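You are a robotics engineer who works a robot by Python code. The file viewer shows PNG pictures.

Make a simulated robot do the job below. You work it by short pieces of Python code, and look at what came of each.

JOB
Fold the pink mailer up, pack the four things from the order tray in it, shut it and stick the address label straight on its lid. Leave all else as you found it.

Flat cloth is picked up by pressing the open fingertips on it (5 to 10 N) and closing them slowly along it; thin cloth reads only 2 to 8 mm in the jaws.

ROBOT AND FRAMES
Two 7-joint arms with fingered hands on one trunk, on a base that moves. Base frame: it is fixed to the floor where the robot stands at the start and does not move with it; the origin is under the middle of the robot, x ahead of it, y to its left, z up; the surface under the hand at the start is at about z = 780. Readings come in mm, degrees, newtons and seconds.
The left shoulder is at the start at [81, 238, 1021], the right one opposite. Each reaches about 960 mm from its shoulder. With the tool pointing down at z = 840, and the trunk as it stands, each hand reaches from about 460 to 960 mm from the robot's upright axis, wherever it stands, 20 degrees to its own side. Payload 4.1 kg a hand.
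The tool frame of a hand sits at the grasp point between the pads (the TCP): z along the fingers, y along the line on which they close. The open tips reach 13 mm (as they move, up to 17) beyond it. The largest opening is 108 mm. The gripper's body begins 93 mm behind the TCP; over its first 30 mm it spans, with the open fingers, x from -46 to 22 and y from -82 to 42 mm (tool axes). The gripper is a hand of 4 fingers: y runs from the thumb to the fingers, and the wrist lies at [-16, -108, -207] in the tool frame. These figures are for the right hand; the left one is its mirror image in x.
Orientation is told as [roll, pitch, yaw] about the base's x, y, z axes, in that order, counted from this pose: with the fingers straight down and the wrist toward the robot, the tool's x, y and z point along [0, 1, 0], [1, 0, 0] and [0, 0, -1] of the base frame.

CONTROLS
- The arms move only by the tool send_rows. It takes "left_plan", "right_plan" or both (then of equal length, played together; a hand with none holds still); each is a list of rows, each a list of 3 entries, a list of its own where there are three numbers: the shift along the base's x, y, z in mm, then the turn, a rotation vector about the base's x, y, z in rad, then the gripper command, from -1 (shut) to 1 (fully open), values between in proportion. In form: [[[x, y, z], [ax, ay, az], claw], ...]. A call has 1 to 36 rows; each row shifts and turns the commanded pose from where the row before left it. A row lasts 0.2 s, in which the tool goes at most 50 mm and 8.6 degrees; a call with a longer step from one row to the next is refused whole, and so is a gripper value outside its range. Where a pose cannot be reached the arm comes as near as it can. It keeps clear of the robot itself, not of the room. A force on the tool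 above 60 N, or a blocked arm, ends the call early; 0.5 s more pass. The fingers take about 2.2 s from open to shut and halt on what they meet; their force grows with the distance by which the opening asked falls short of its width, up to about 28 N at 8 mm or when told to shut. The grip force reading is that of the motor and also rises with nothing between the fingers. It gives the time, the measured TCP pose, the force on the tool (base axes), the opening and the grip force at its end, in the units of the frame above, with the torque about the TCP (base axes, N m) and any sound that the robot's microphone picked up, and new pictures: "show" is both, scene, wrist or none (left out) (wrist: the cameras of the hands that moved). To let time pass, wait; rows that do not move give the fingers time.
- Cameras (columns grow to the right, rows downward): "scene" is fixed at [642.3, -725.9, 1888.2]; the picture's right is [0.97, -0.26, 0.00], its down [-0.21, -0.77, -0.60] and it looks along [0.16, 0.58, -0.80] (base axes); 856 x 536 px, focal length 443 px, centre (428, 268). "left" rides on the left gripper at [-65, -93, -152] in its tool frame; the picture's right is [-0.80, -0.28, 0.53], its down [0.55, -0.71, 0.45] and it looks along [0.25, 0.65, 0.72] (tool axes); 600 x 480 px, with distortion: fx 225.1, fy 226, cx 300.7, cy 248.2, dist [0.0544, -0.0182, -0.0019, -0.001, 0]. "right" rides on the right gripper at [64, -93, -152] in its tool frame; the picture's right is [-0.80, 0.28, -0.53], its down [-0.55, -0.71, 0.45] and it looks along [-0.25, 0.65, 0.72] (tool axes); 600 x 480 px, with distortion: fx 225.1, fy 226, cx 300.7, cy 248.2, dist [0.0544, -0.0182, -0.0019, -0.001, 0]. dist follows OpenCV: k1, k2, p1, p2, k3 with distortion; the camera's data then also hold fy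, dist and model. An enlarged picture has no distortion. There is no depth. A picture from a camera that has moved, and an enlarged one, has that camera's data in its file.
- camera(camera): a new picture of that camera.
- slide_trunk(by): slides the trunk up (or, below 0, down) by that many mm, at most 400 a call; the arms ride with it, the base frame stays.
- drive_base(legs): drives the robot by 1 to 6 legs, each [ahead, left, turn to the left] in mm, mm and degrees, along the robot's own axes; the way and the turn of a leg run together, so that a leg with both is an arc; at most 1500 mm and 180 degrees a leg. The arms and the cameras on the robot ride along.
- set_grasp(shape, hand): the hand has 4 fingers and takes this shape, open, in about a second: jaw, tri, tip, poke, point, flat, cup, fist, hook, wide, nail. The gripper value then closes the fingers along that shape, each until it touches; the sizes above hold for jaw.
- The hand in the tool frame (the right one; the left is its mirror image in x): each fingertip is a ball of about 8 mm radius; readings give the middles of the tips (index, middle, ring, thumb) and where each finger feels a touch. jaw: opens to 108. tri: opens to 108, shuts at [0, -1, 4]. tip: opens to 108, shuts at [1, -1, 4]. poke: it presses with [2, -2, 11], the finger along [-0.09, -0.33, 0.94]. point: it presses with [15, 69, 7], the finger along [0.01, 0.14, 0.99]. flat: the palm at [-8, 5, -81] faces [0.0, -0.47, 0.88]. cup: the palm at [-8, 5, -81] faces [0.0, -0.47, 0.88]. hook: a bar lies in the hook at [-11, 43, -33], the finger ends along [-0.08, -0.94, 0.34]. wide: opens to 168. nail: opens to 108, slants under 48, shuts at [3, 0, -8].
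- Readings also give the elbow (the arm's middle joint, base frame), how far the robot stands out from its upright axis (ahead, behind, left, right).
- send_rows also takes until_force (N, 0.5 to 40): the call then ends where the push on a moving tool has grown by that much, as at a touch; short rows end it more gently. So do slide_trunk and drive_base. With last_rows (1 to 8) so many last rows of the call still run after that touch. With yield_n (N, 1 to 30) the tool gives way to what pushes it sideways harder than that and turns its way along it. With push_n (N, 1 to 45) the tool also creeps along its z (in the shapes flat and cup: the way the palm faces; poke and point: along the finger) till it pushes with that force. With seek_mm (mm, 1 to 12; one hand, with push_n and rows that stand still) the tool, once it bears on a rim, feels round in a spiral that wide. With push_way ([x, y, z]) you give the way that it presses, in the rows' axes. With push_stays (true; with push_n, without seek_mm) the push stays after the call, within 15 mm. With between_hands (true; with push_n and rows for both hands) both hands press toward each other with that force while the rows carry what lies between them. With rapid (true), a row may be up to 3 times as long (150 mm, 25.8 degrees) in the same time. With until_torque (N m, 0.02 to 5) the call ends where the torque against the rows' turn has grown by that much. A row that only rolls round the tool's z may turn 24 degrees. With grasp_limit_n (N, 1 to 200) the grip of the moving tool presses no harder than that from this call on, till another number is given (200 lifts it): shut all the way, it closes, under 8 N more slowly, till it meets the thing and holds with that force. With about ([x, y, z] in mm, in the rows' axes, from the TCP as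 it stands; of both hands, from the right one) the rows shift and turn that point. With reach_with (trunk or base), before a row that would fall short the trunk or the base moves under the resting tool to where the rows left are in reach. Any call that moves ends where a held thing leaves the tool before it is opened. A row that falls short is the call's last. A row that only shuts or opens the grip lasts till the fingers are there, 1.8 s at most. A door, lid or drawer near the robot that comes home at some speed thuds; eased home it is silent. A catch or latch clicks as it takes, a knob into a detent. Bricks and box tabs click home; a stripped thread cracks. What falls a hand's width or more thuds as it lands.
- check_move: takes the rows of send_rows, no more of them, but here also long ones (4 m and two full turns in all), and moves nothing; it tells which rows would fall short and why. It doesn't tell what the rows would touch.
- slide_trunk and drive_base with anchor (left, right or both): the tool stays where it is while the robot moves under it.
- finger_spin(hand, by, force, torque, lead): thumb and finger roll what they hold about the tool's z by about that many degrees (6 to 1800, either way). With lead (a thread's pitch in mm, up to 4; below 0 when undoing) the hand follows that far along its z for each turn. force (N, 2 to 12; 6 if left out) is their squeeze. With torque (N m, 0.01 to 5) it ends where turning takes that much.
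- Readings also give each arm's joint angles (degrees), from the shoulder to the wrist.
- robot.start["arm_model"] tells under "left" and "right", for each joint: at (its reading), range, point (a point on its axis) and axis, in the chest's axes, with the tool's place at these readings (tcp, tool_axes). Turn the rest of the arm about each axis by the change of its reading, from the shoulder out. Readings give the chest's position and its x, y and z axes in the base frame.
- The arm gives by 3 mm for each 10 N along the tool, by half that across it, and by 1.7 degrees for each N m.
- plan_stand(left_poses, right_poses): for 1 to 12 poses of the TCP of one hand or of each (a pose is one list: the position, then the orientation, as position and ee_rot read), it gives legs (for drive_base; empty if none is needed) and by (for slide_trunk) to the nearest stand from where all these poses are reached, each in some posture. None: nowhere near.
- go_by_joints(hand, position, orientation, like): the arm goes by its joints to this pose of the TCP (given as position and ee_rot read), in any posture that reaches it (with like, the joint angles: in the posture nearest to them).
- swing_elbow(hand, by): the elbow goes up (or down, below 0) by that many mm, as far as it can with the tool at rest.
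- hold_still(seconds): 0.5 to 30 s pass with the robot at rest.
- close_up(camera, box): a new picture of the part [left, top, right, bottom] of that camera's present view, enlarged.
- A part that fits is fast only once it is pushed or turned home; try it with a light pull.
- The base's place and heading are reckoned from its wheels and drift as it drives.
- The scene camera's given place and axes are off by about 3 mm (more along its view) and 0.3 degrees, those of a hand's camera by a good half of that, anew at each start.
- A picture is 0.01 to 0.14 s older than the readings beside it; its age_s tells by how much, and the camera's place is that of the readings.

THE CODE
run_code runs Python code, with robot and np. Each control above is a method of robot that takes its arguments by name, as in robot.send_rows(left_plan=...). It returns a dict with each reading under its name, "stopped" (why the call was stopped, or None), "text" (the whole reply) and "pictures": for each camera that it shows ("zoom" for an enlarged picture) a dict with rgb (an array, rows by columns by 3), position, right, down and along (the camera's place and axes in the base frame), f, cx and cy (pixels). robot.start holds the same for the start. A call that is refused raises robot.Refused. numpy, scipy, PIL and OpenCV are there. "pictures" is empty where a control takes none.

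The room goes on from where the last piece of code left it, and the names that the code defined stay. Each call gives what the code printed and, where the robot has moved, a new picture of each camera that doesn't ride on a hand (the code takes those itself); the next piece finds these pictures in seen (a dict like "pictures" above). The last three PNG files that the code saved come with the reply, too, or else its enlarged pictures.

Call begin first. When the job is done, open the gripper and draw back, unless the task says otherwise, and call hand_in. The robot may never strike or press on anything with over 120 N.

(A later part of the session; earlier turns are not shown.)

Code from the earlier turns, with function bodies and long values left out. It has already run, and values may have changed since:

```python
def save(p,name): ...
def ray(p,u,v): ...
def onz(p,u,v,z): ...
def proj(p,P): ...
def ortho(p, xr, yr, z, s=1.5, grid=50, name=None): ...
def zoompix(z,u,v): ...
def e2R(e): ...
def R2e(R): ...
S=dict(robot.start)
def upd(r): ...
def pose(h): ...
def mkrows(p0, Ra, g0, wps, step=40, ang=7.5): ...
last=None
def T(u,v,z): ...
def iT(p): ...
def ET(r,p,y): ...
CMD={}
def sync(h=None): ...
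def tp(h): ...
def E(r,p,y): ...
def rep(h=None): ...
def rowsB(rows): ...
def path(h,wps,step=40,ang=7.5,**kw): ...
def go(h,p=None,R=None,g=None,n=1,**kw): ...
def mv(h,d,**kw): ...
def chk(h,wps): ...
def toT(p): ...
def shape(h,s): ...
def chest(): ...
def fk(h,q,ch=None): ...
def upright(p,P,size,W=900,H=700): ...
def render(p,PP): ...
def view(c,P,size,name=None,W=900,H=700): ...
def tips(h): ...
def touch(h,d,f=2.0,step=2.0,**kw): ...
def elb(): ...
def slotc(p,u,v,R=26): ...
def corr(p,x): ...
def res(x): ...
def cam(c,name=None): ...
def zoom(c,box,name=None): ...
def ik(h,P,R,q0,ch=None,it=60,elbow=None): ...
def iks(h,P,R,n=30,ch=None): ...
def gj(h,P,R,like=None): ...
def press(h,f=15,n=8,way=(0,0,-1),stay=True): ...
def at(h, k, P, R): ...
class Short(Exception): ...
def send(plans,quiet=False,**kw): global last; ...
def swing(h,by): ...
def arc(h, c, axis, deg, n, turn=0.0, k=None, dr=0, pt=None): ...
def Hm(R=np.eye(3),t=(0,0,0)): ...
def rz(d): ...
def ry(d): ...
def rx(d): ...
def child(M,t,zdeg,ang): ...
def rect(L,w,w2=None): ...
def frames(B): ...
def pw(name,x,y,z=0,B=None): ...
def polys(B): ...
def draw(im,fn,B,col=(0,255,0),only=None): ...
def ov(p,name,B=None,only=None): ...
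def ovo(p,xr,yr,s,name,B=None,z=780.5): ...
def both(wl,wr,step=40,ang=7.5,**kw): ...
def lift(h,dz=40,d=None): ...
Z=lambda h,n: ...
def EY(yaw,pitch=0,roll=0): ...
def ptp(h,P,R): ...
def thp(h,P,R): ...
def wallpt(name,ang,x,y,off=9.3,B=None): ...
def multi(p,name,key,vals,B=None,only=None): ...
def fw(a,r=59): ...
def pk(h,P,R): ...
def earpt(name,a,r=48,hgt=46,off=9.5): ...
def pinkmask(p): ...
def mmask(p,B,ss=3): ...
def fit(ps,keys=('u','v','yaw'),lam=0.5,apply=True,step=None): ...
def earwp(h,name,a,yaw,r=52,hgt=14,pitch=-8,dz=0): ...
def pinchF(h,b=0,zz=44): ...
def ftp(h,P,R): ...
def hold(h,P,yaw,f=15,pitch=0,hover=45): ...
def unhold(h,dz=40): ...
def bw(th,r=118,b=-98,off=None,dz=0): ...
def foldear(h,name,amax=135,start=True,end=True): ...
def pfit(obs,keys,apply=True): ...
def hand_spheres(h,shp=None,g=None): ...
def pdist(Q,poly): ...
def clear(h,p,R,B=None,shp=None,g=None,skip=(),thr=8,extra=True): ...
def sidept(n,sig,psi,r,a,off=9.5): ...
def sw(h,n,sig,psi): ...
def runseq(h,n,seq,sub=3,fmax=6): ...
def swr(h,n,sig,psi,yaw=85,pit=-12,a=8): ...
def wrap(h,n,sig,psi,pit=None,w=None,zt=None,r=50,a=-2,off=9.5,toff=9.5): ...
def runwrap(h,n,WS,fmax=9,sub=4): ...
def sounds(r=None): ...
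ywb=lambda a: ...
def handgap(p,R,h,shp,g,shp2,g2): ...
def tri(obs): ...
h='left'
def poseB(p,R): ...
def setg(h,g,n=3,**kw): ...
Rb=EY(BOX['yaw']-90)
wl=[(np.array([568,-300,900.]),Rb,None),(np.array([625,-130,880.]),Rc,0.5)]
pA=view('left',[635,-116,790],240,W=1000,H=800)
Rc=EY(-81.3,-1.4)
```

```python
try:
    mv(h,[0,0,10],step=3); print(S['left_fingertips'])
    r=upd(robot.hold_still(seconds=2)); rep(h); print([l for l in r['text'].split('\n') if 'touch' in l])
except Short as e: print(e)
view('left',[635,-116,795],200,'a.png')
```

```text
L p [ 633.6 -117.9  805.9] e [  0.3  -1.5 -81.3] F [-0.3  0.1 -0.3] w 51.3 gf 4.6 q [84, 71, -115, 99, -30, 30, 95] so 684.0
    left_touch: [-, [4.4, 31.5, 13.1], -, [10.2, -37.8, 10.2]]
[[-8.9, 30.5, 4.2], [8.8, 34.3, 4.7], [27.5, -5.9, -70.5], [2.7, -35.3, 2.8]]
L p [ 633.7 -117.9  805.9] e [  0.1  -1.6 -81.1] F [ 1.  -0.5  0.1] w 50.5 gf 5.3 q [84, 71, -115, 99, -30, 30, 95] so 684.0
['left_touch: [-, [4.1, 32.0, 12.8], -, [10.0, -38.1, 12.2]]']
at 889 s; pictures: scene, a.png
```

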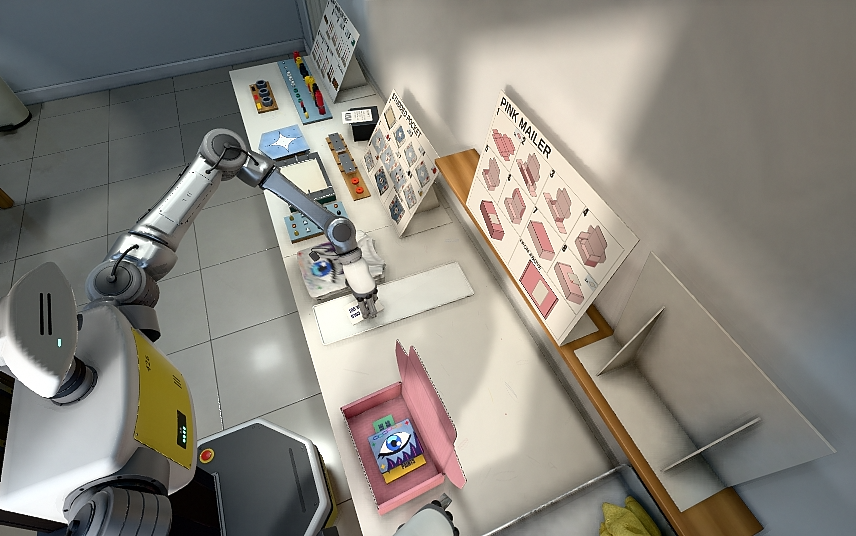

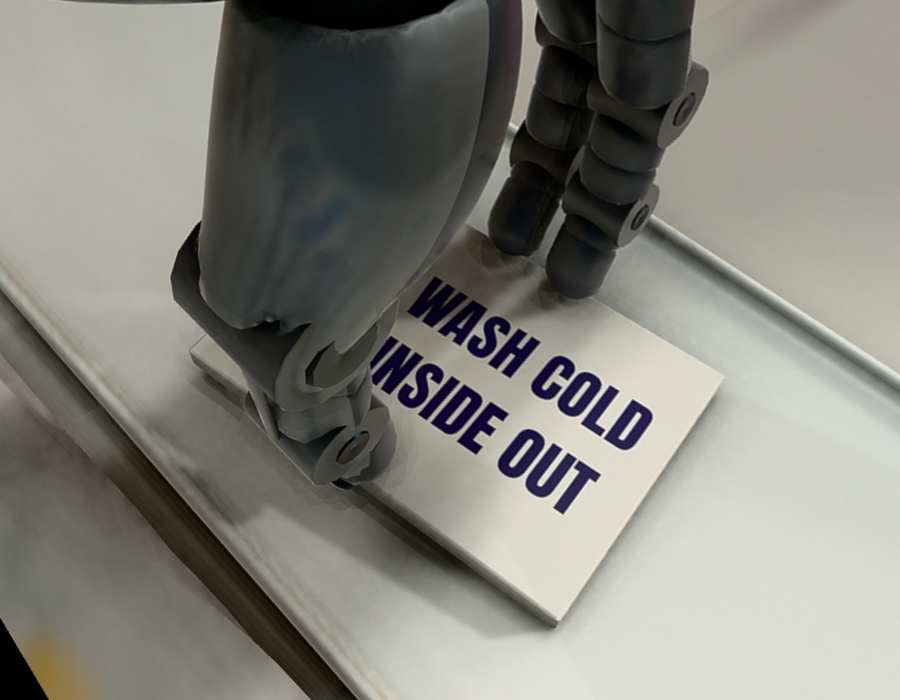

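```python
mv(h,[0,0,-3],step=1.5,quiet=True); setg(h,0.38,n=4); Rc=EY(-81.3,-0.6)
go(h,np.array([633,-116.5,801.]),Rc,n=2); print(S['left_fingertips'])
pA=view('left',[635,-116,790],240,W=1000,H=800)
ortho(pA,(560,720),(-210,-50),790,s=5,grid=20,name='a.png')
go(h,np.array([633,-116.5,795.]),Rc,n=4); print(tips(h).round(1))
```

```text
>> ['stopped in row 2 (left hand): the held thing left the tool; the commanded pose is now the measured one']
L p [ 633.8 -119.   802.9] e [  0.1  -1.3 -81.1] F [0.8 0.5 0.5] w 37.8 gf 4.9 q [84, 71, -115, 99, -30, 30, 95] so 684.0
R p [ 582.3 -726.3 1036.3] e [-0.2 -9.4 15.1] F [0.  0.2 1. ] w 0.0 gf 0.1 q [123, 116, -123, 141, 70, -43, 43] so 684.0
Traceback (most recent call last):
  File "code10", line 43, in mv
    def mv(h,d,**kw): return go(h,CMD[h][0]+np.array(d,float),**kw)
                             ~~^^^^^^^^^^^^^^^^^^^^^^^^^^^^^^^^^^^^
  File "code10", line 42, in go
    def go(h,p=None,R=None,g=None,n=1,**kw): return path(h,[(p,R,g,n)],**kw)
                                                    ~~~~^^^^^^^^^^^^^^^^^^^^
  File "code10", line 41, in path
    p,R=CMD[h]; return send({h:mkrows(p,R,grip[h],wps,step,ang)},**kw)
                       ~~~~^^^^^^^^^^^^^^^^^^^^^^^^^^^^^^^^^^^^^^^^^^^
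  File "code21", line 24, in send
    rep(); raise Short(r['stopped'] or 'short')
           ^^^^^^^^^^^^^^^^^^^^^^^^^^^^^^^^^^^^
Short: stopped in row 2 (left hand): the held thing left the tool; the commanded pose is now the measured one
at 891 s; pictures: scene
```

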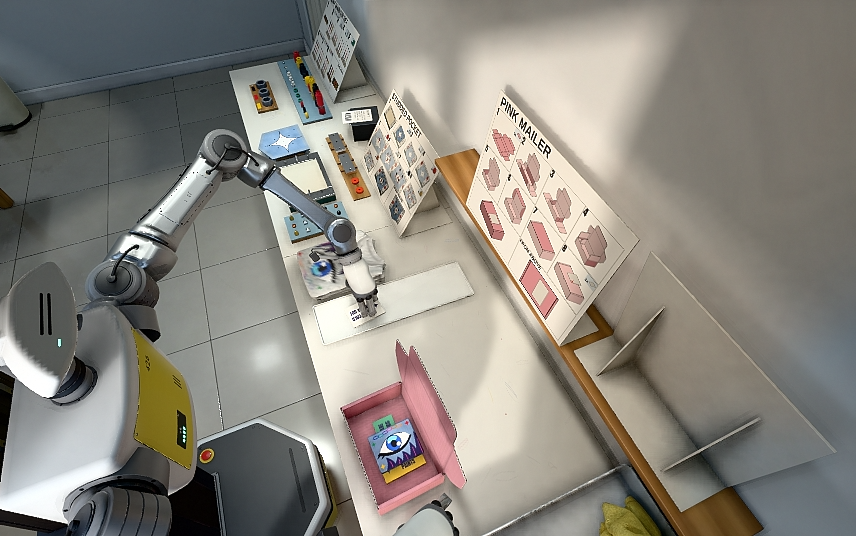

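```python
setg(h,0.38,n=5); Rc=EY(-81.3,-0.6)
go(h,np.array([633,-116.5,812.]),Rc,n=2); print(S['left_fingertips'])
pA=view('left',[635,-116,790],240,W=1000,H=800)
ortho(pA,(560,720),(-210,-50),790,s=5,grid=20,name='a.png')
p,R=tp(h); view('left',p+R@np.array([0,45,8.]),70,'b.png')
view('right',p+R@np.array([0,0,0.]),170,'c.png')
```

```text
L p [ 633.7 -119.1  802.7] e [  0.1  -1.6 -81.1] F [ 0.5 -0.1  1.2] w 74.8 gf 0.1 q [84, 71, -115, 99, -30, 30, 95] so 684.0
L p [ 632.4 -115.   812.9] e [ -0.   -0.8 -81.2] F [ 0.2 -0.9 -0.1] w 74.8 gf 0.1 q [85, 71, -116, 99, -30, 30, 96] so 685.0
[[-10.2, 44.6, 4.9], [9.0, 44.0, 4.5], [27.6, -7.0, -59.3], [5.2, -44.4, 3.2]]
at 895 s; pictures: scene, a.png, b.png, c.png
```

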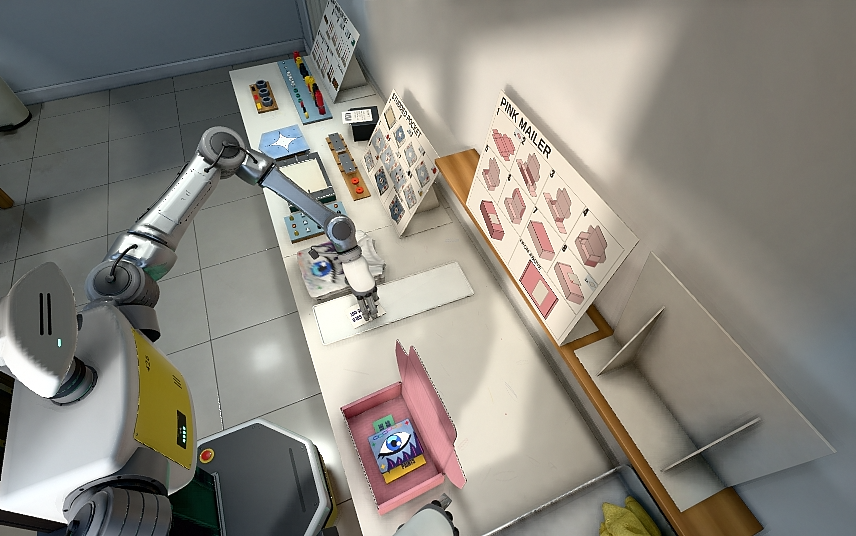

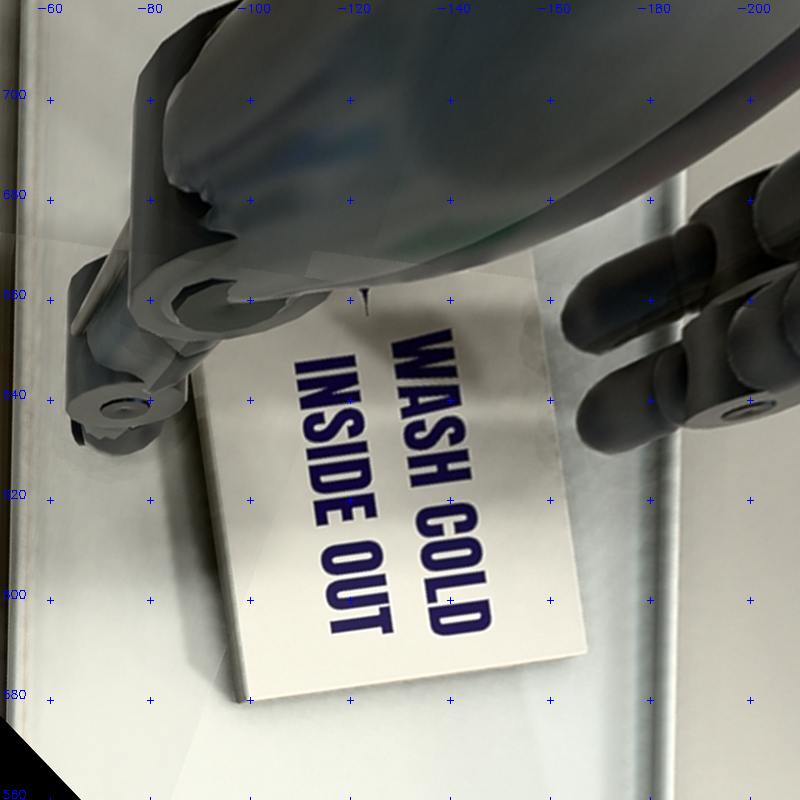

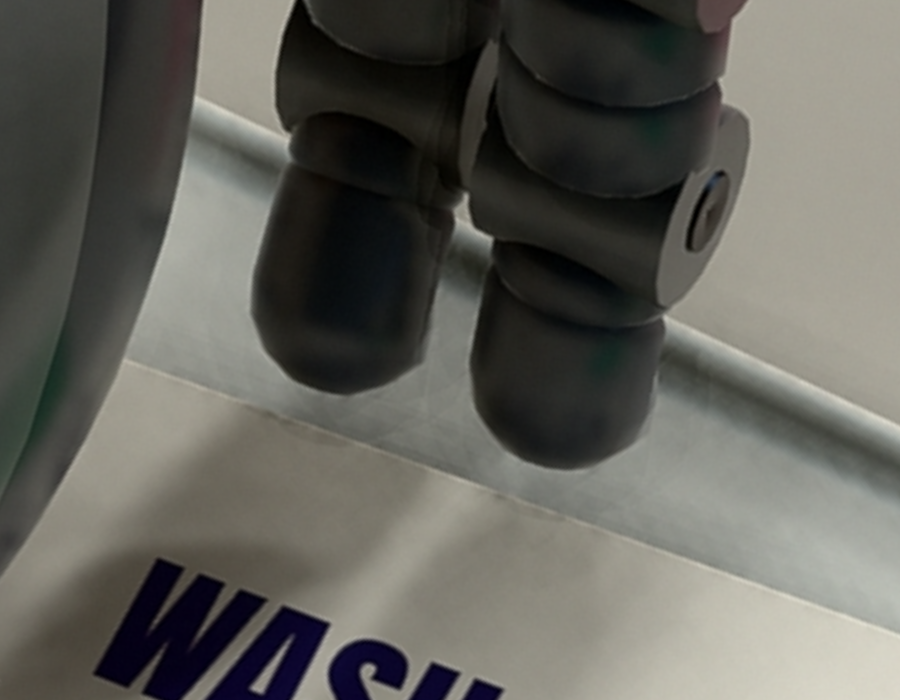

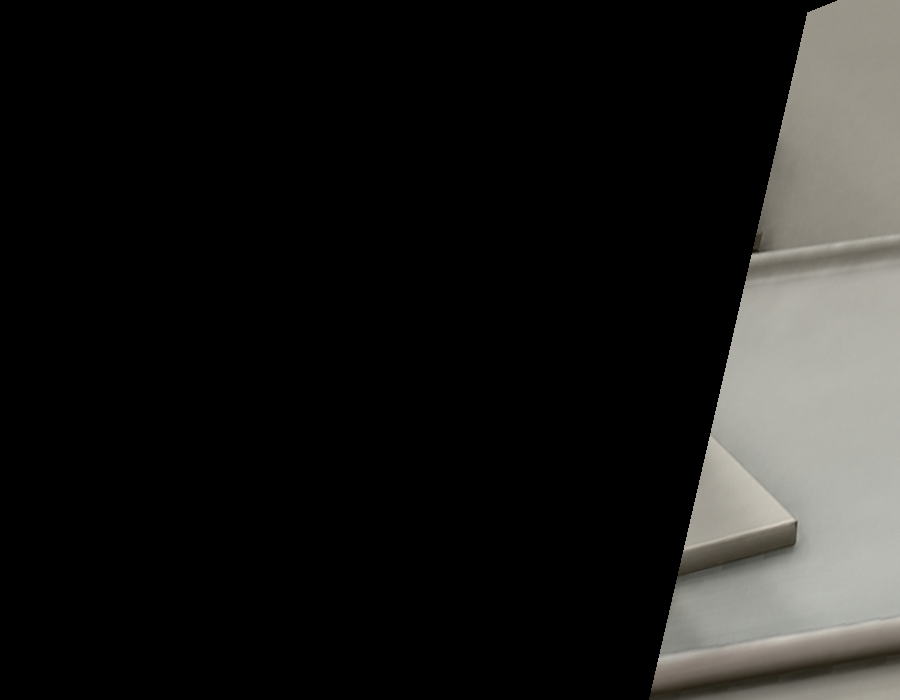

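```python
Rc=EY(-81.8,-0.5)
def tch(h): return [l for l in last['text'].split('\n') if l.startswith(h+'_touch')]
go(h,np.array([633.5,-126.3,803.]),Rc,0.42,n=4); print(S['left_fingertips'])
go(h,np.array([633.5,-126.3,794.]),Rc,n=6); print(tips(h).round(1))
```

```text
L p [ 633.1 -125.1  803.3] e [ -0.1  -0.6 -81.7] F [ 0.2 -0.4  0.1] w 76.5 gf 0.1 q [85, 70, -115, 99, -30, 30, 96] so 684.0
[[-9.9, 45.5, 3.6], [8.9, 45.1, 3.3], [27.6, -7.0, -59.3], [5.4, -45.5, 3.8]]
L p [ 634.  -125.2  796.1] e [  0.   -0.6 -81.7] F [-0.6 -0.4  3.6] w 76.4 gf 0.0 q [84, 69, -115, 98, -30, 29, 96] so 685.0
    left_touch: [-, [12.4, 46.3, 13.1], -, [2.2, -51.3, 12.5]]
[[ 630.8 -171.7  793. ]
 [ 649.3 -168.6  793.3]
 [ 660.2 -113.7  855.3]
 [ 632.8  -79.5  791.8]]
at 898 s; pictures: scene
```

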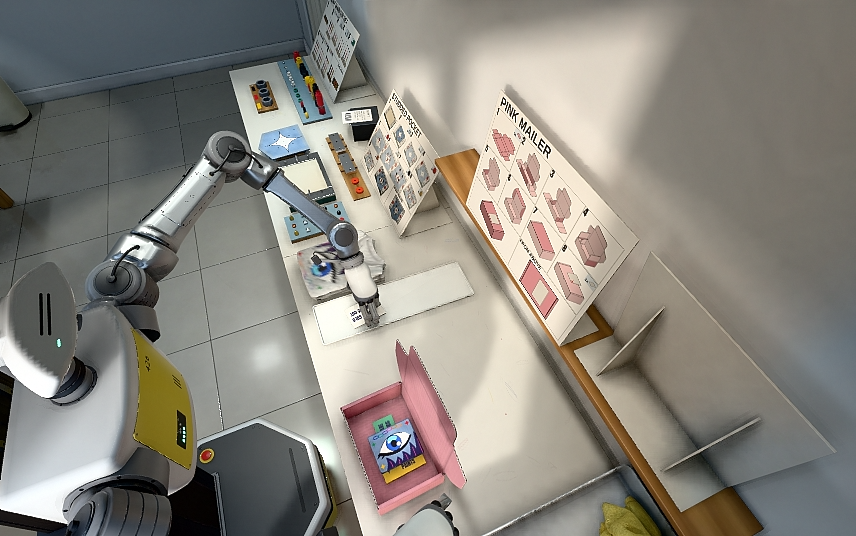

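```python
setg(h,-1,n=8,grasp_limit_n=4); print(S['left_fingertips']); print(tips(h).round(1))
r=upd(robot.hold_still(seconds=0.6)); last=r; rep(h); print(tch(h))
```

```text
L p [ 634.4 -125.   796.2] e [  0.   -0.6 -81.7] F [ 0.7 -0.1  3.7] w 64.4 gf 4.0 q [84, 69, -115, 98, -30, 29, 96] so 684.0
    left_touch: [[-9.0, 32.9, 6.8], [11.1, 36.3, 9.8], -, [3.2, -40.1, 8.4]]
[[-8.8, 37.4, 4.1], [8.7, 39.1, 3.9], [27.1, -5.8, -67.0], [4.0, -41.1, 2.8]]
[[ 631.1 -163.3  792.5]
 [ 648.7 -162.5  792.7]
 [ 660.3 -114.6  863.1]
 [ 632.5  -83.8  793. ]]
L p [ 634.4 -125.1  796.2] e [  0.   -0.6 -81.7] F [-0.1  0.3  3.9] w 64.4 gf 3.8 q [84, 69, -115, 98, -30, 29, 96] so 685.0
['left_touch: [[-9.4, 32.8, 6.6], [11.1, 36.0, 9.6], -, [2.7, -39.9, 7.9]]']
at 900 s; pictures: scene
```

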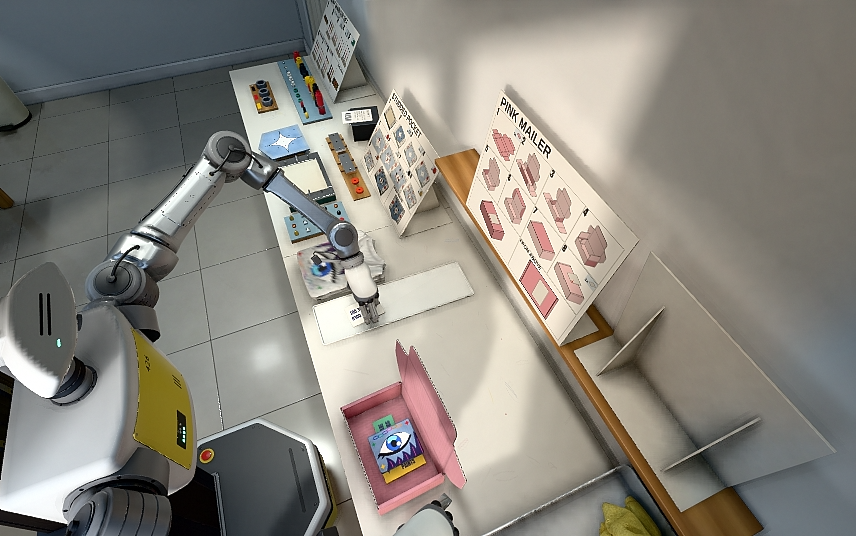

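```python
try:
    mv(h,[0,0,12],step=4); print(S['left_fingertips'])
    r=upd(robot.hold_still(seconds=1.5)); last=r; rep(h); print(tch(h))
except Short as e: print(e)
```

```text
>> ['stopped in row 3 (left hand): the held thing left the tool; the commanded pose is now the measured one']
L p [ 633.5 -126.   805.7] e [ -0.1  -0.6 -81.7] F [ 0.  -0.7  0.5] w 43.0 gf 0.1 q [85, 70, -115, 99, -30, 30, 96] so 684.0
R p [ 582.5 -726.4 1036.3] e [-0.2 -9.4 15.1] F [ 1.3 -0.2 -0.3] w 0.0 gf 0.1 q [123, 116, -123, 141, 70, -43, 43] so 684.0
stopped in row 3 (left hand): the held thing left the tool; the commanded pose is now the measured one
at 902 s; pictures: scene
```

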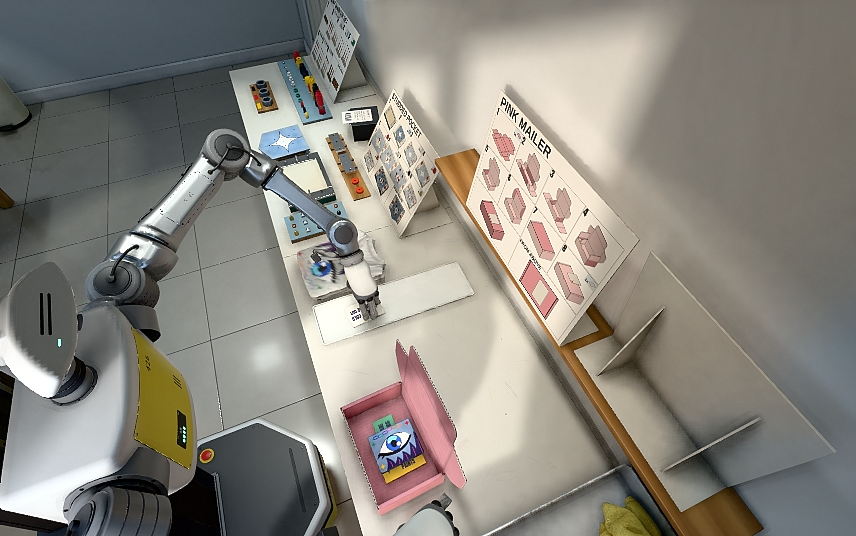

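```python
setg(h,0.6,n=4); mv(h,[0,0,60],step=20,quiet=True)
Rc=EY(8.2)
wl=[(np.array([640,-135,885.]),EY(-62,-22),1.0),(np.array([645,-135,890.]),EY(-36,-28),None),(np.array([645,-130,890.]),EY(-10,-26),None),(np.array([634,-128,860.]),Rc,None),(np.array([634,-128,822.]),Rc,None)]
chk(h,wl); path(h,wl); print(S['left_fingertips'])
pA=view('left',[635,-126,790],240,W=1000,H=800)
ortho(pA,(560,720),(-210,-50),790,s=5,grid=20,name='a.png'); save(pA,'b.png')
```

```text
L p [ 633.5 -126.   805.7] e [ -0.1  -0.6 -81.7] F [0.8 0.2 0.7] w 88.4 gf 0.1 q [85, 70, -115, 99, -30, 30, 96] so 684.0
every row is in reach
left 
L p [ 633.9 -129.1  821.5] e [-0.1  0.1  8. ] F [-0.5 -0.1 -0.3] w 105.7 gf 0.2 q [62, 66, -83, 135, 31, -80, 101] so 684.0
[[-10.3, 62.1, 4.4], [9.0, 61.0, 3.5], [27.2, -6.8, -60.0], [7.5, -62.3, 2.0]]
at 910 s; pictures: scene, a.png, b.png
```

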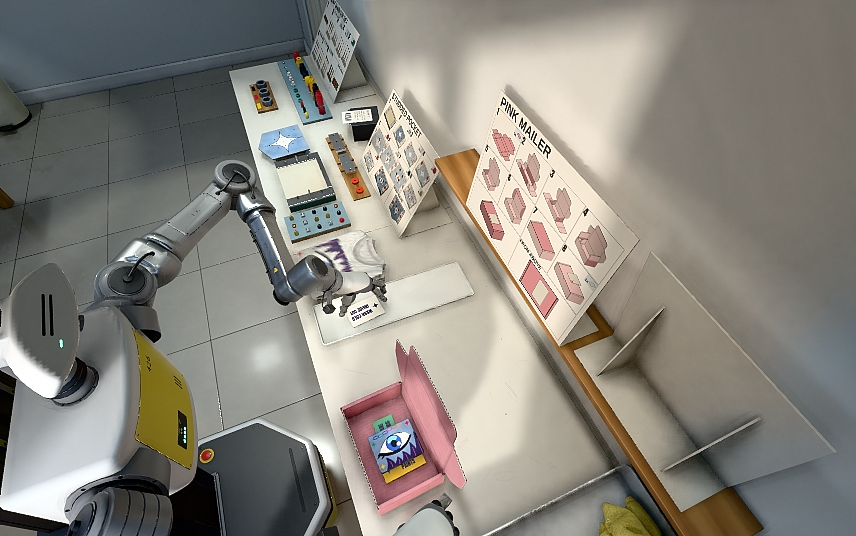

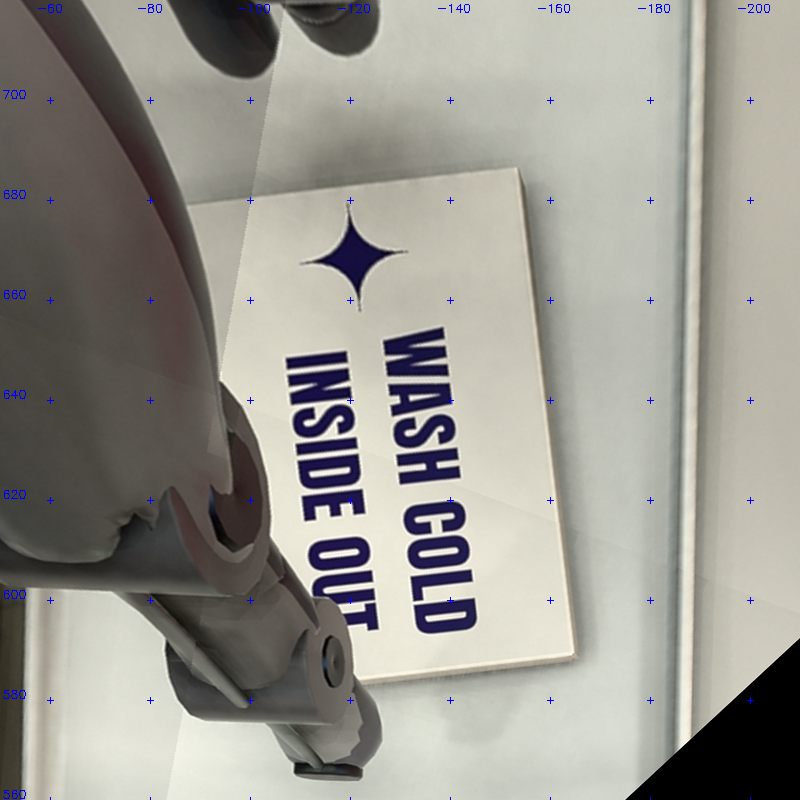

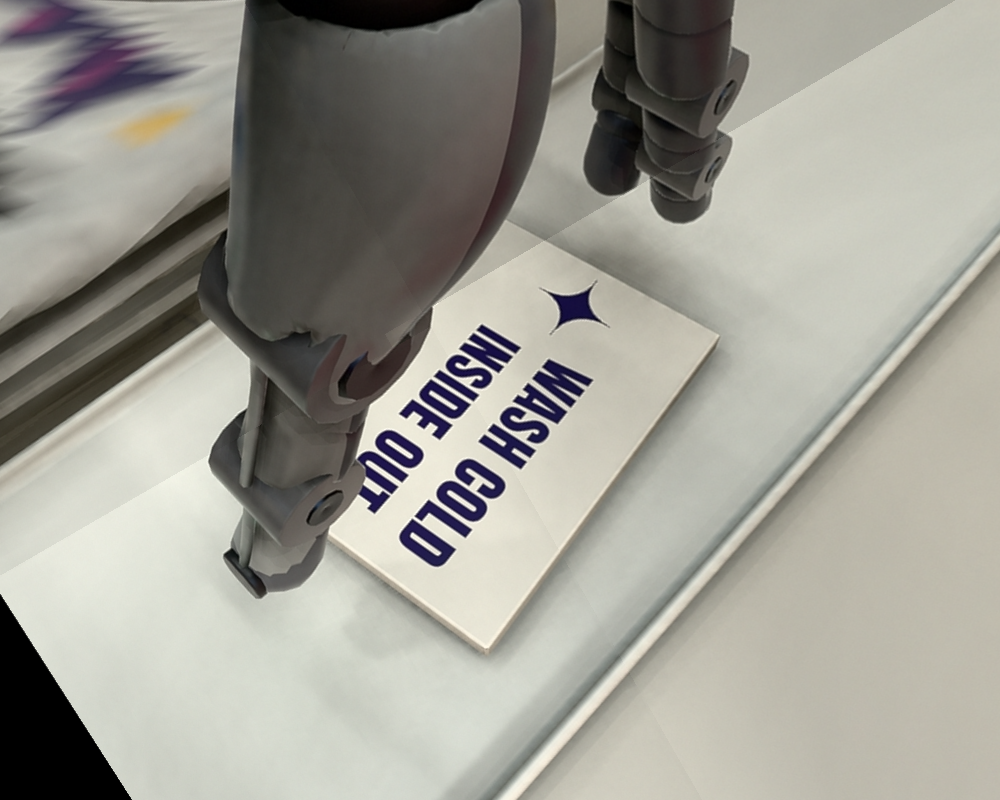

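```python
Rc=EY(6.5,-0.5)
go(h,np.array([634,-128,803.]),Rc,1.0,n=3)
go(h,np.array([634,-128,793.3]),Rc,n=6); print(S['left_fingertips']); print(tips(h).round(1))
setg(h,-1,n=8,grasp_limit_n=4); print(S['left_fingertips']); print(tips(h).round(1))
```

```text
L p [ 634.4 -127.5  802.8] e [-0.1 -0.6  6.4] F [0.  0.3 1.4] w 105.7 gf 0.1 q [60, 65, -84, 134, 27, -78, 100] so 684.0
L p [ 634.  -127.7  795.1] e [ 0.1 -1.2  6.4] F [-1.5  0.9  5.6] w 105.5 gf 0.0 q [59, 64, -85, 132, 25, -77, 101] so 685.0
    left_touch: [-, [12.2, 63.9, 12.7], -, -]
[[-10.3, 62.1, 4.4], [8.9, 61.9, 4.2], [27.2, -6.8, -60.0], [7.5, -62.3, 2.0]]
[[ 696.9 -131.   792. ]
 [ 694.6 -112.   792.2]
 [ 622.9 -101.7  855. ]
 [ 571.3 -127.2  791.8]]
L p [ 634.4 -128.   795.1] e [ 0.  -1.   6.4] F [0.4 0.5 5.7] w 97.1 gf 3.7 q [59, 64, -85, 132, 25, -77, 101] so 685.0
    left_touch: [[-10.1, 49.7, 6.1], [11.0, 56.5, 10.8], -, [6.2, -53.2, 5.8]]
[[-10.8, 55.5, 4.3], [9.3, 56.4, 3.8], [27.0, -6.6, -66.9], [7.0, -55.9, 3.1]]
[[ 690.9 -132.6  791.8]
 [ 689.5 -112.5  792.3]
 [ 623.7 -102.   861.9]
 [ 578.2 -127.3  791. ]]
at 915 s; pictures: scene
```

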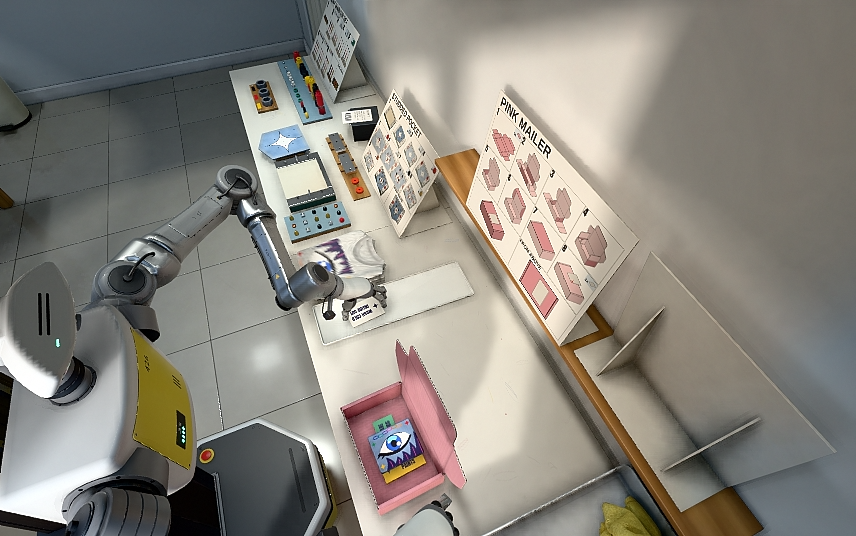

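```python
try:
    for i in range(3):
        mv(h,[0,0,3],step=1.5); print('   ',S['left_fingertips'])
    r=upd(robot.hold_still(seconds=1.5)); last=r; rep(h); print(tch(h))
except Short as e: print(e)
```

```text
L p [ 636.3 -127.8  795.7] e [-0.  -0.8  6.3] F [-0.4  0.9  0.9] w 95.7 gf 3.9 q [59, 65, -85, 133, 25, -77, 100] so 685.0
    left_touch: [[-10.0, 50.0, 7.5], [10.5, 52.2, 7.2], -, [5.8, -49.0, 4.3]]
    [[-9.4, 55.0, 4.1], [9.3, 56.4, 3.8], [26.6, -5.0, -67.4], [7.0, -55.9, 3.1]]
L p [ 634.5 -128.   799.8] e [ 0.  -1.   6.4] F [-1.   0.9  1.7] w 94.2 gf 4.5 q [60, 65, -85, 133, 26, -78, 100] so 685.0
    left_touch: [[-9.3, 52.1, 11.0], [7.7, 52.7, 11.9], -, [4.8, -45.6, 4.6]]
    [[-9.4, 53.2, 5.1], [9.3, 53.7, 3.2], [26.6, -5.0, -67.4], [5.3, -52.7, 3.0]]
L p [ 635.4 -127.5  802.9] e [-0.  -0.7  6.4] F [-0.2  0.3 -0.2] w 91.2 gf 4.1 q [60, 65, -85, 133, 27, -78, 100] so 685.0
    left_touch: [-, [6.5, 54.0, 12.4], -, [5.6, -44.3, 6.3]]
    [[-8.8, 51.2, 5.3], [9.3, 53.7, 3.2], [26.6, -5.0, -67.4], [6.0, -52.0, 2.7]]
L p [ 635.4 -127.5  803. ] e [ 0.  -0.6  6.4] F [-0.   0.6 -0.6] w 88.8 gf 3.3 q [60, 65, -84, 133, 27, -78, 100] so 685.0
['left_touch: [-, [6.1, 54.1, 12.3], -, [6.4, -45.2, 3.6]]']
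at 918 s; pictures: scene
```

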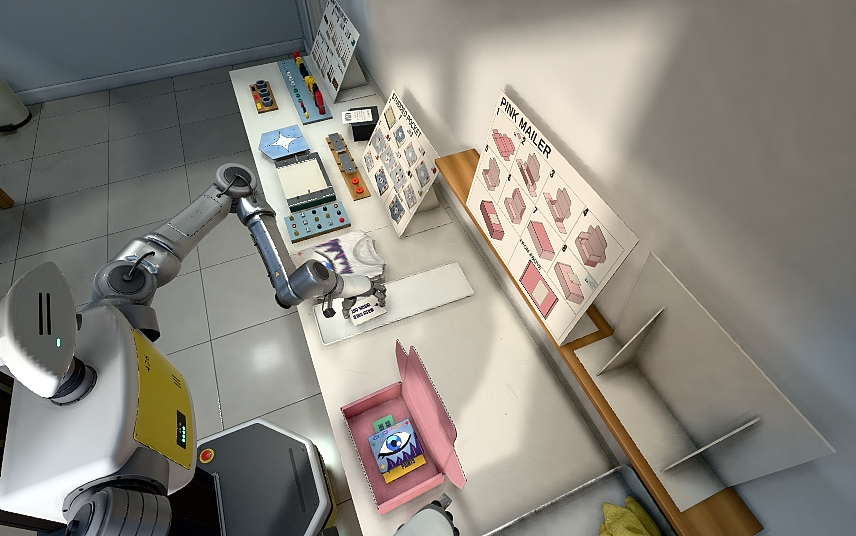

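```python
try:
    go(h,CMD[h][0]+[0,0,-0.5],EY(6.5,2.8),n=4); print('   ',S['left_fingertips'])
    view('left',[620,-126,795],200,'a.png')
except Short as e: print(e)
```

```text
L p [ 634.9 -127.8  803.4] e [0.1 2.1 6.2] F [ 1.3 -0.9  3.7] w 89.0 gf 4.0 q [61, 65, -84, 132, 31, -77, 98] so 685.0
    left_touch: [[-13.1, 54.0, 11.7], [5.8, 55.4, 12.4], -, [5.2, -44.1, 3.9]]
    [[-9.2, 50.3, 5.0], [8.5, 54.1, 4.3], [26.6, -5.0, -67.4], [5.8, -51.1, 3.2]]
at 920 s; pictures: scene, a.png
```

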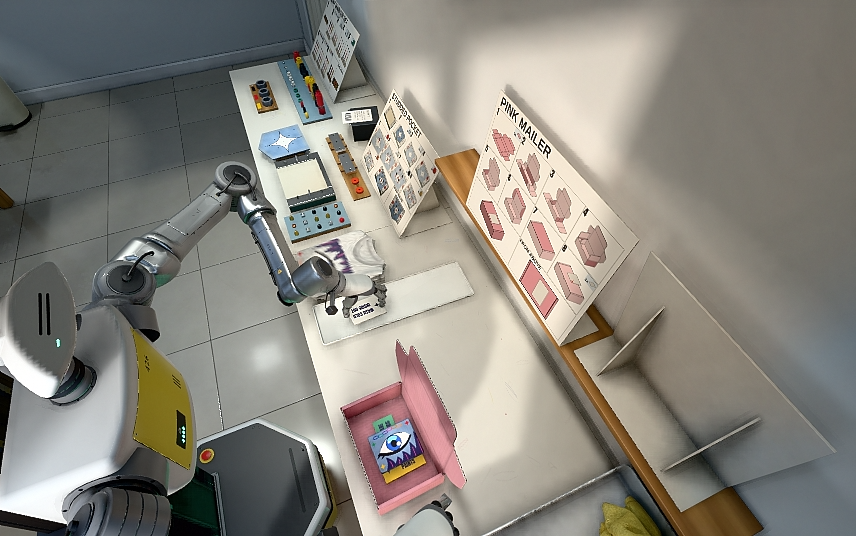

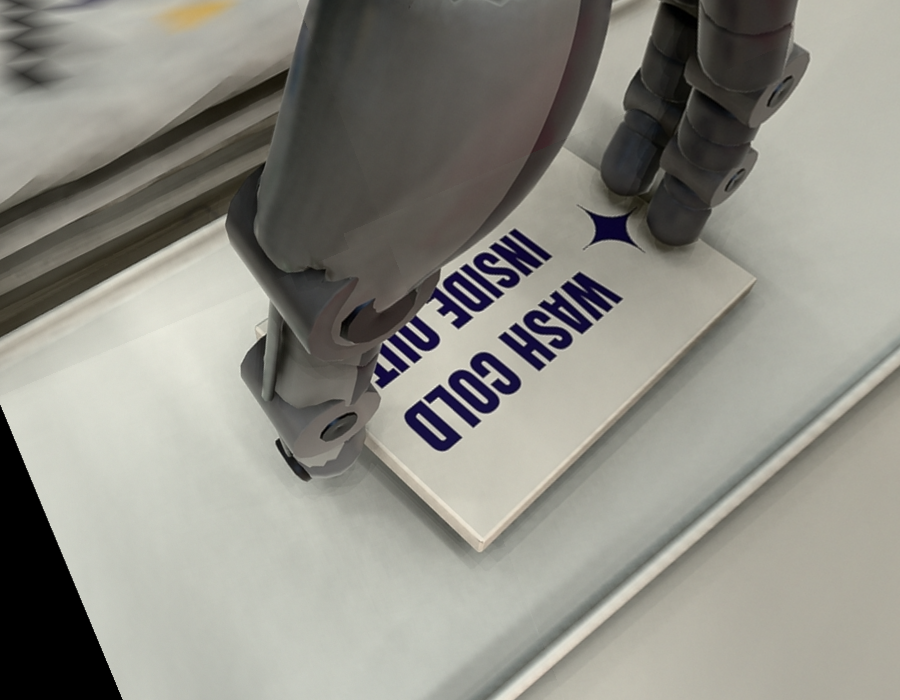

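```python
try:
    mv(h,[0,0,2.0],n=2)
    mv(h,[-30,2,0],step=8)
    pA=view('left',[590,-126,795],220,'a.png')
except Short as e: print(e)
```

```text
L p [ 633.9 -127.1  804.4] e [0.1 2.4 6.3] F [1.  0.1 0.5] w 89.2 gf 3.7 q [61, 65, -84, 133, 32, -77, 98] so 685.0
    left_touch: [[-12.9, 52.7, 12.3], [6.1, 55.4, 12.4], -, [5.9, -44.7, 3.7]]
L p [ 604.8 -125.2  803.9] e [0.1 2.3 6.4] F [-0.5  0.4  1.8] w 89.2 gf 3.7 q [59, 67, -84, 137, 29, -79, 100] so 685.0
    left_touch: [[-12.9, 53.3, 12.1], [5.0, 55.0, 11.5], -, [5.2, -45.2, 4.1]]
at 921 s; pictures: scene, a.png
```

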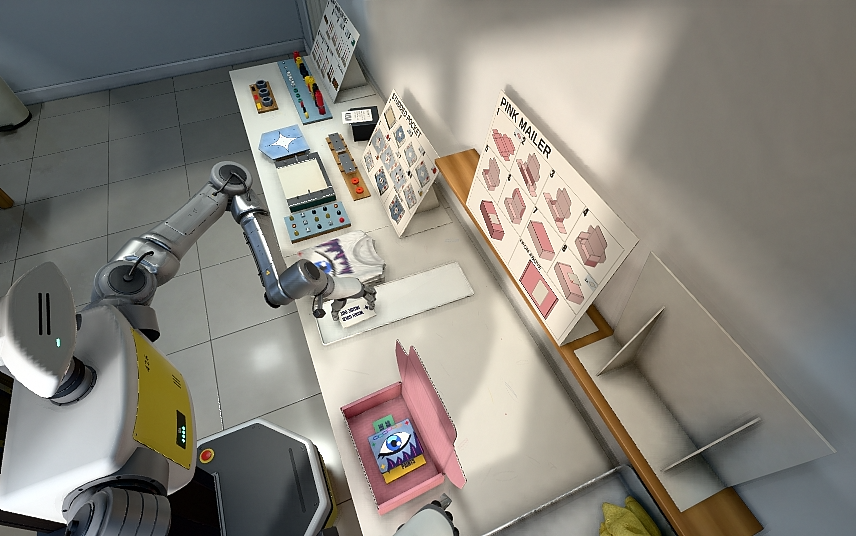

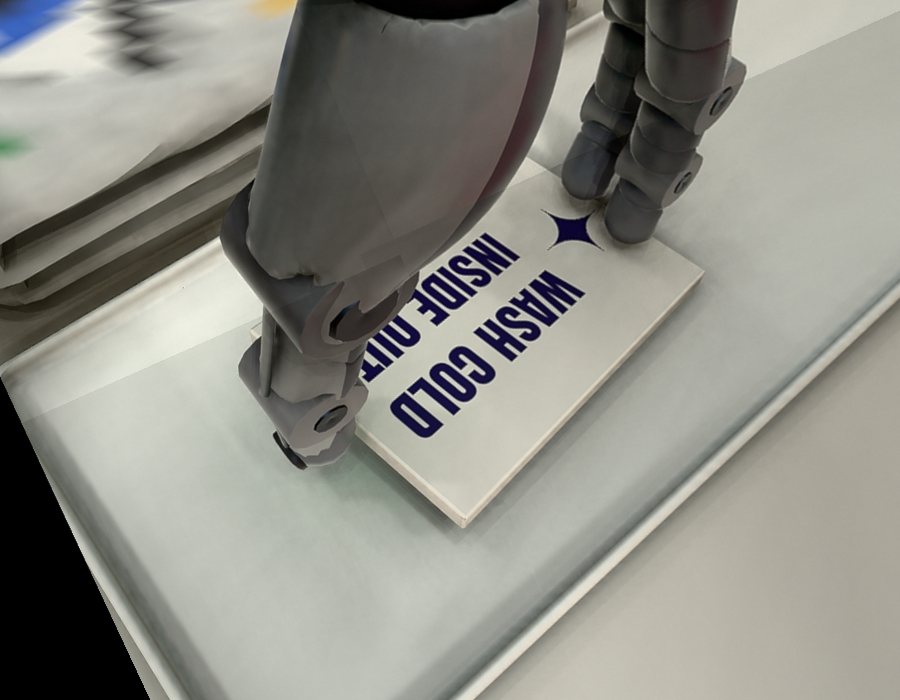

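```python
mv(h,[0,0,0.7],n=1)
r=upd(robot.drive_base(legs=[[-92,0,0]])); last=r; print(r['stopped'],S['robot x, y, heading']); sync(); rep(); print(tch(h))
p,R=tp(h); pA=view('left',[p[0]-10,p[1],795],220,'a.png')
pB=view('scene',[720,-110,790],520,'b.png',W=1200,H=600)
```

```text
L p [ 604.6 -125.3  804.1] e [0.2 2.5 6.4] F [-0.4  0.8  0.2] w 89.2 gf 3.5 q [59, 67, -84, 137, 29, -79, 100] so 685.0
    left_touch: [[-12.9, 52.5, 10.9], [5.1, 54.6, 12.0], -, [6.1, -45.4, 3.6]]
None [31.5, -333.4, 7.9]
L p [ 512.2 -126.2  804.9] e [0.2 2.4 6.4] F [-0.6  0.1  3.2] w 82.3 gf 4.2 q [59, 67, -84, 137, 30, -80, 100] so 685.0
R p [ 490.7 -726.8 1035.7] e [ 0.1 -9.3 15. ] F [-0.9  0.6  0.2] w 0.0 gf 0.1 q [123, 116, -123, 141, 69, -43, 43] so 685.0
['left_touch: [-, [12.3, 48.1, 13.9], -, [5.0, -42.9, 10.1]]']
at 924 s; pictures: scene, a.png, b.png
```

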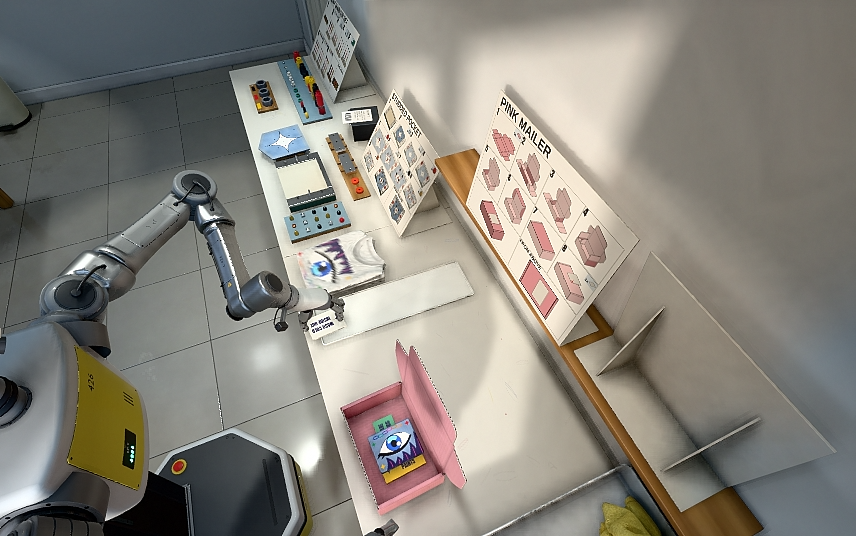

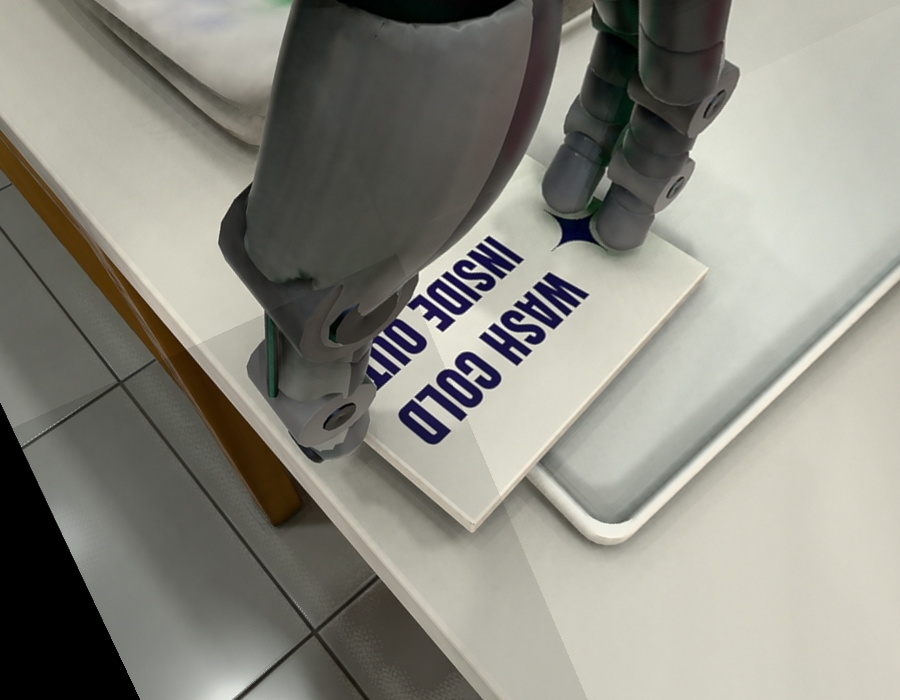

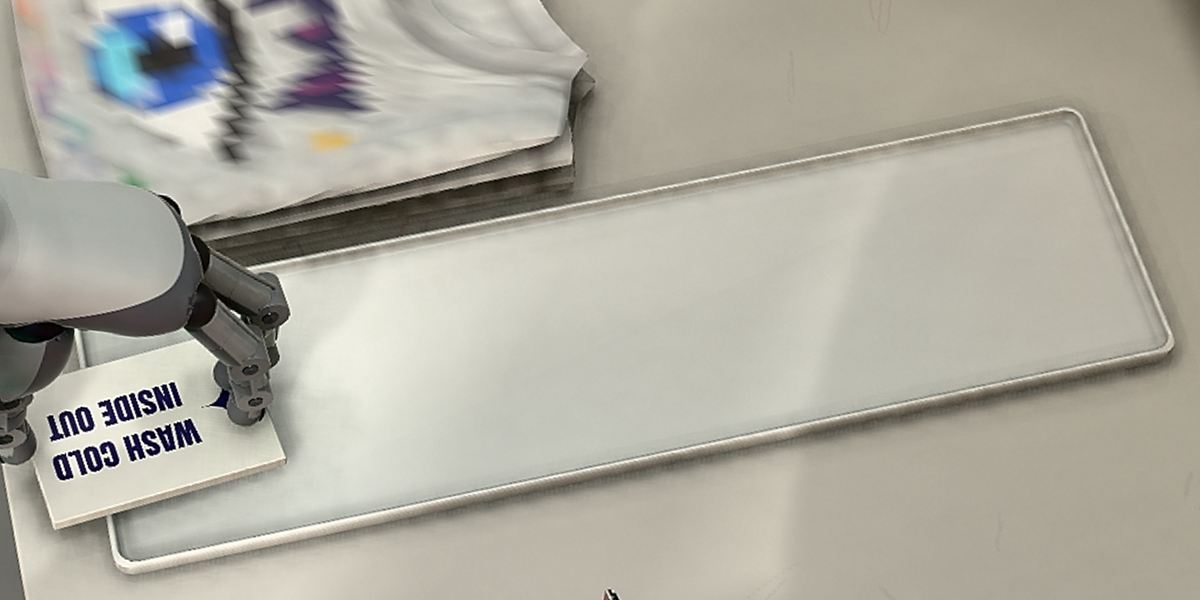

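```python
mv(h,[0,0,0.8],n=1,quiet=True); setg(h,1.0,n=4); mv(h,[0,0,30],step=10,quiet=True)
Rc=EY(-83.5)
wl=[(np.array([535,-128,880.]),EY(-8,-22),0.45),(np.array([530,-135,890.]),EY(-36,-28),None),(np.array([525,-135,885.]),EY(-62,-22),None),(np.array([517,-126,865.]),Rc,None),(np.array([517,-126,825.]),Rc,None)]
chk(h,wl); path(h,wl); print(S['left_fingertips'])
pA=view('left',[517,-126,792],240,W=1000,H=800)
ortho(pA,(440,600),(-210,-50),794,s=5,grid=20,name='a.png'); save(pA,'b.png')
```

```text
L p [ 512.6 -125.1  806.6] e [0.1 2.7 6.3] F [-0.2  0.5  0. ] w 105.4 gf 0.1 q [59, 67, -84, 138, 30, -80, 100] so 685.0
every row is in reach
left 
L p [ 519.2 -128.4  824.4] e [  0.1   0.1 -83.4] F [-0.5  0.1 -0.3] w 80.0 gf 0.1 q [90, 72, -121, 104, -30, 28, 96] so 685.0
[[-9.0, 47.2, 5.4], [8.8, 47.2, 3.7], [27.0, -7.5, -59.6], [5.0, -45.5, 3.3]]
at 931 s; pictures: scene, a.png, b.png
```

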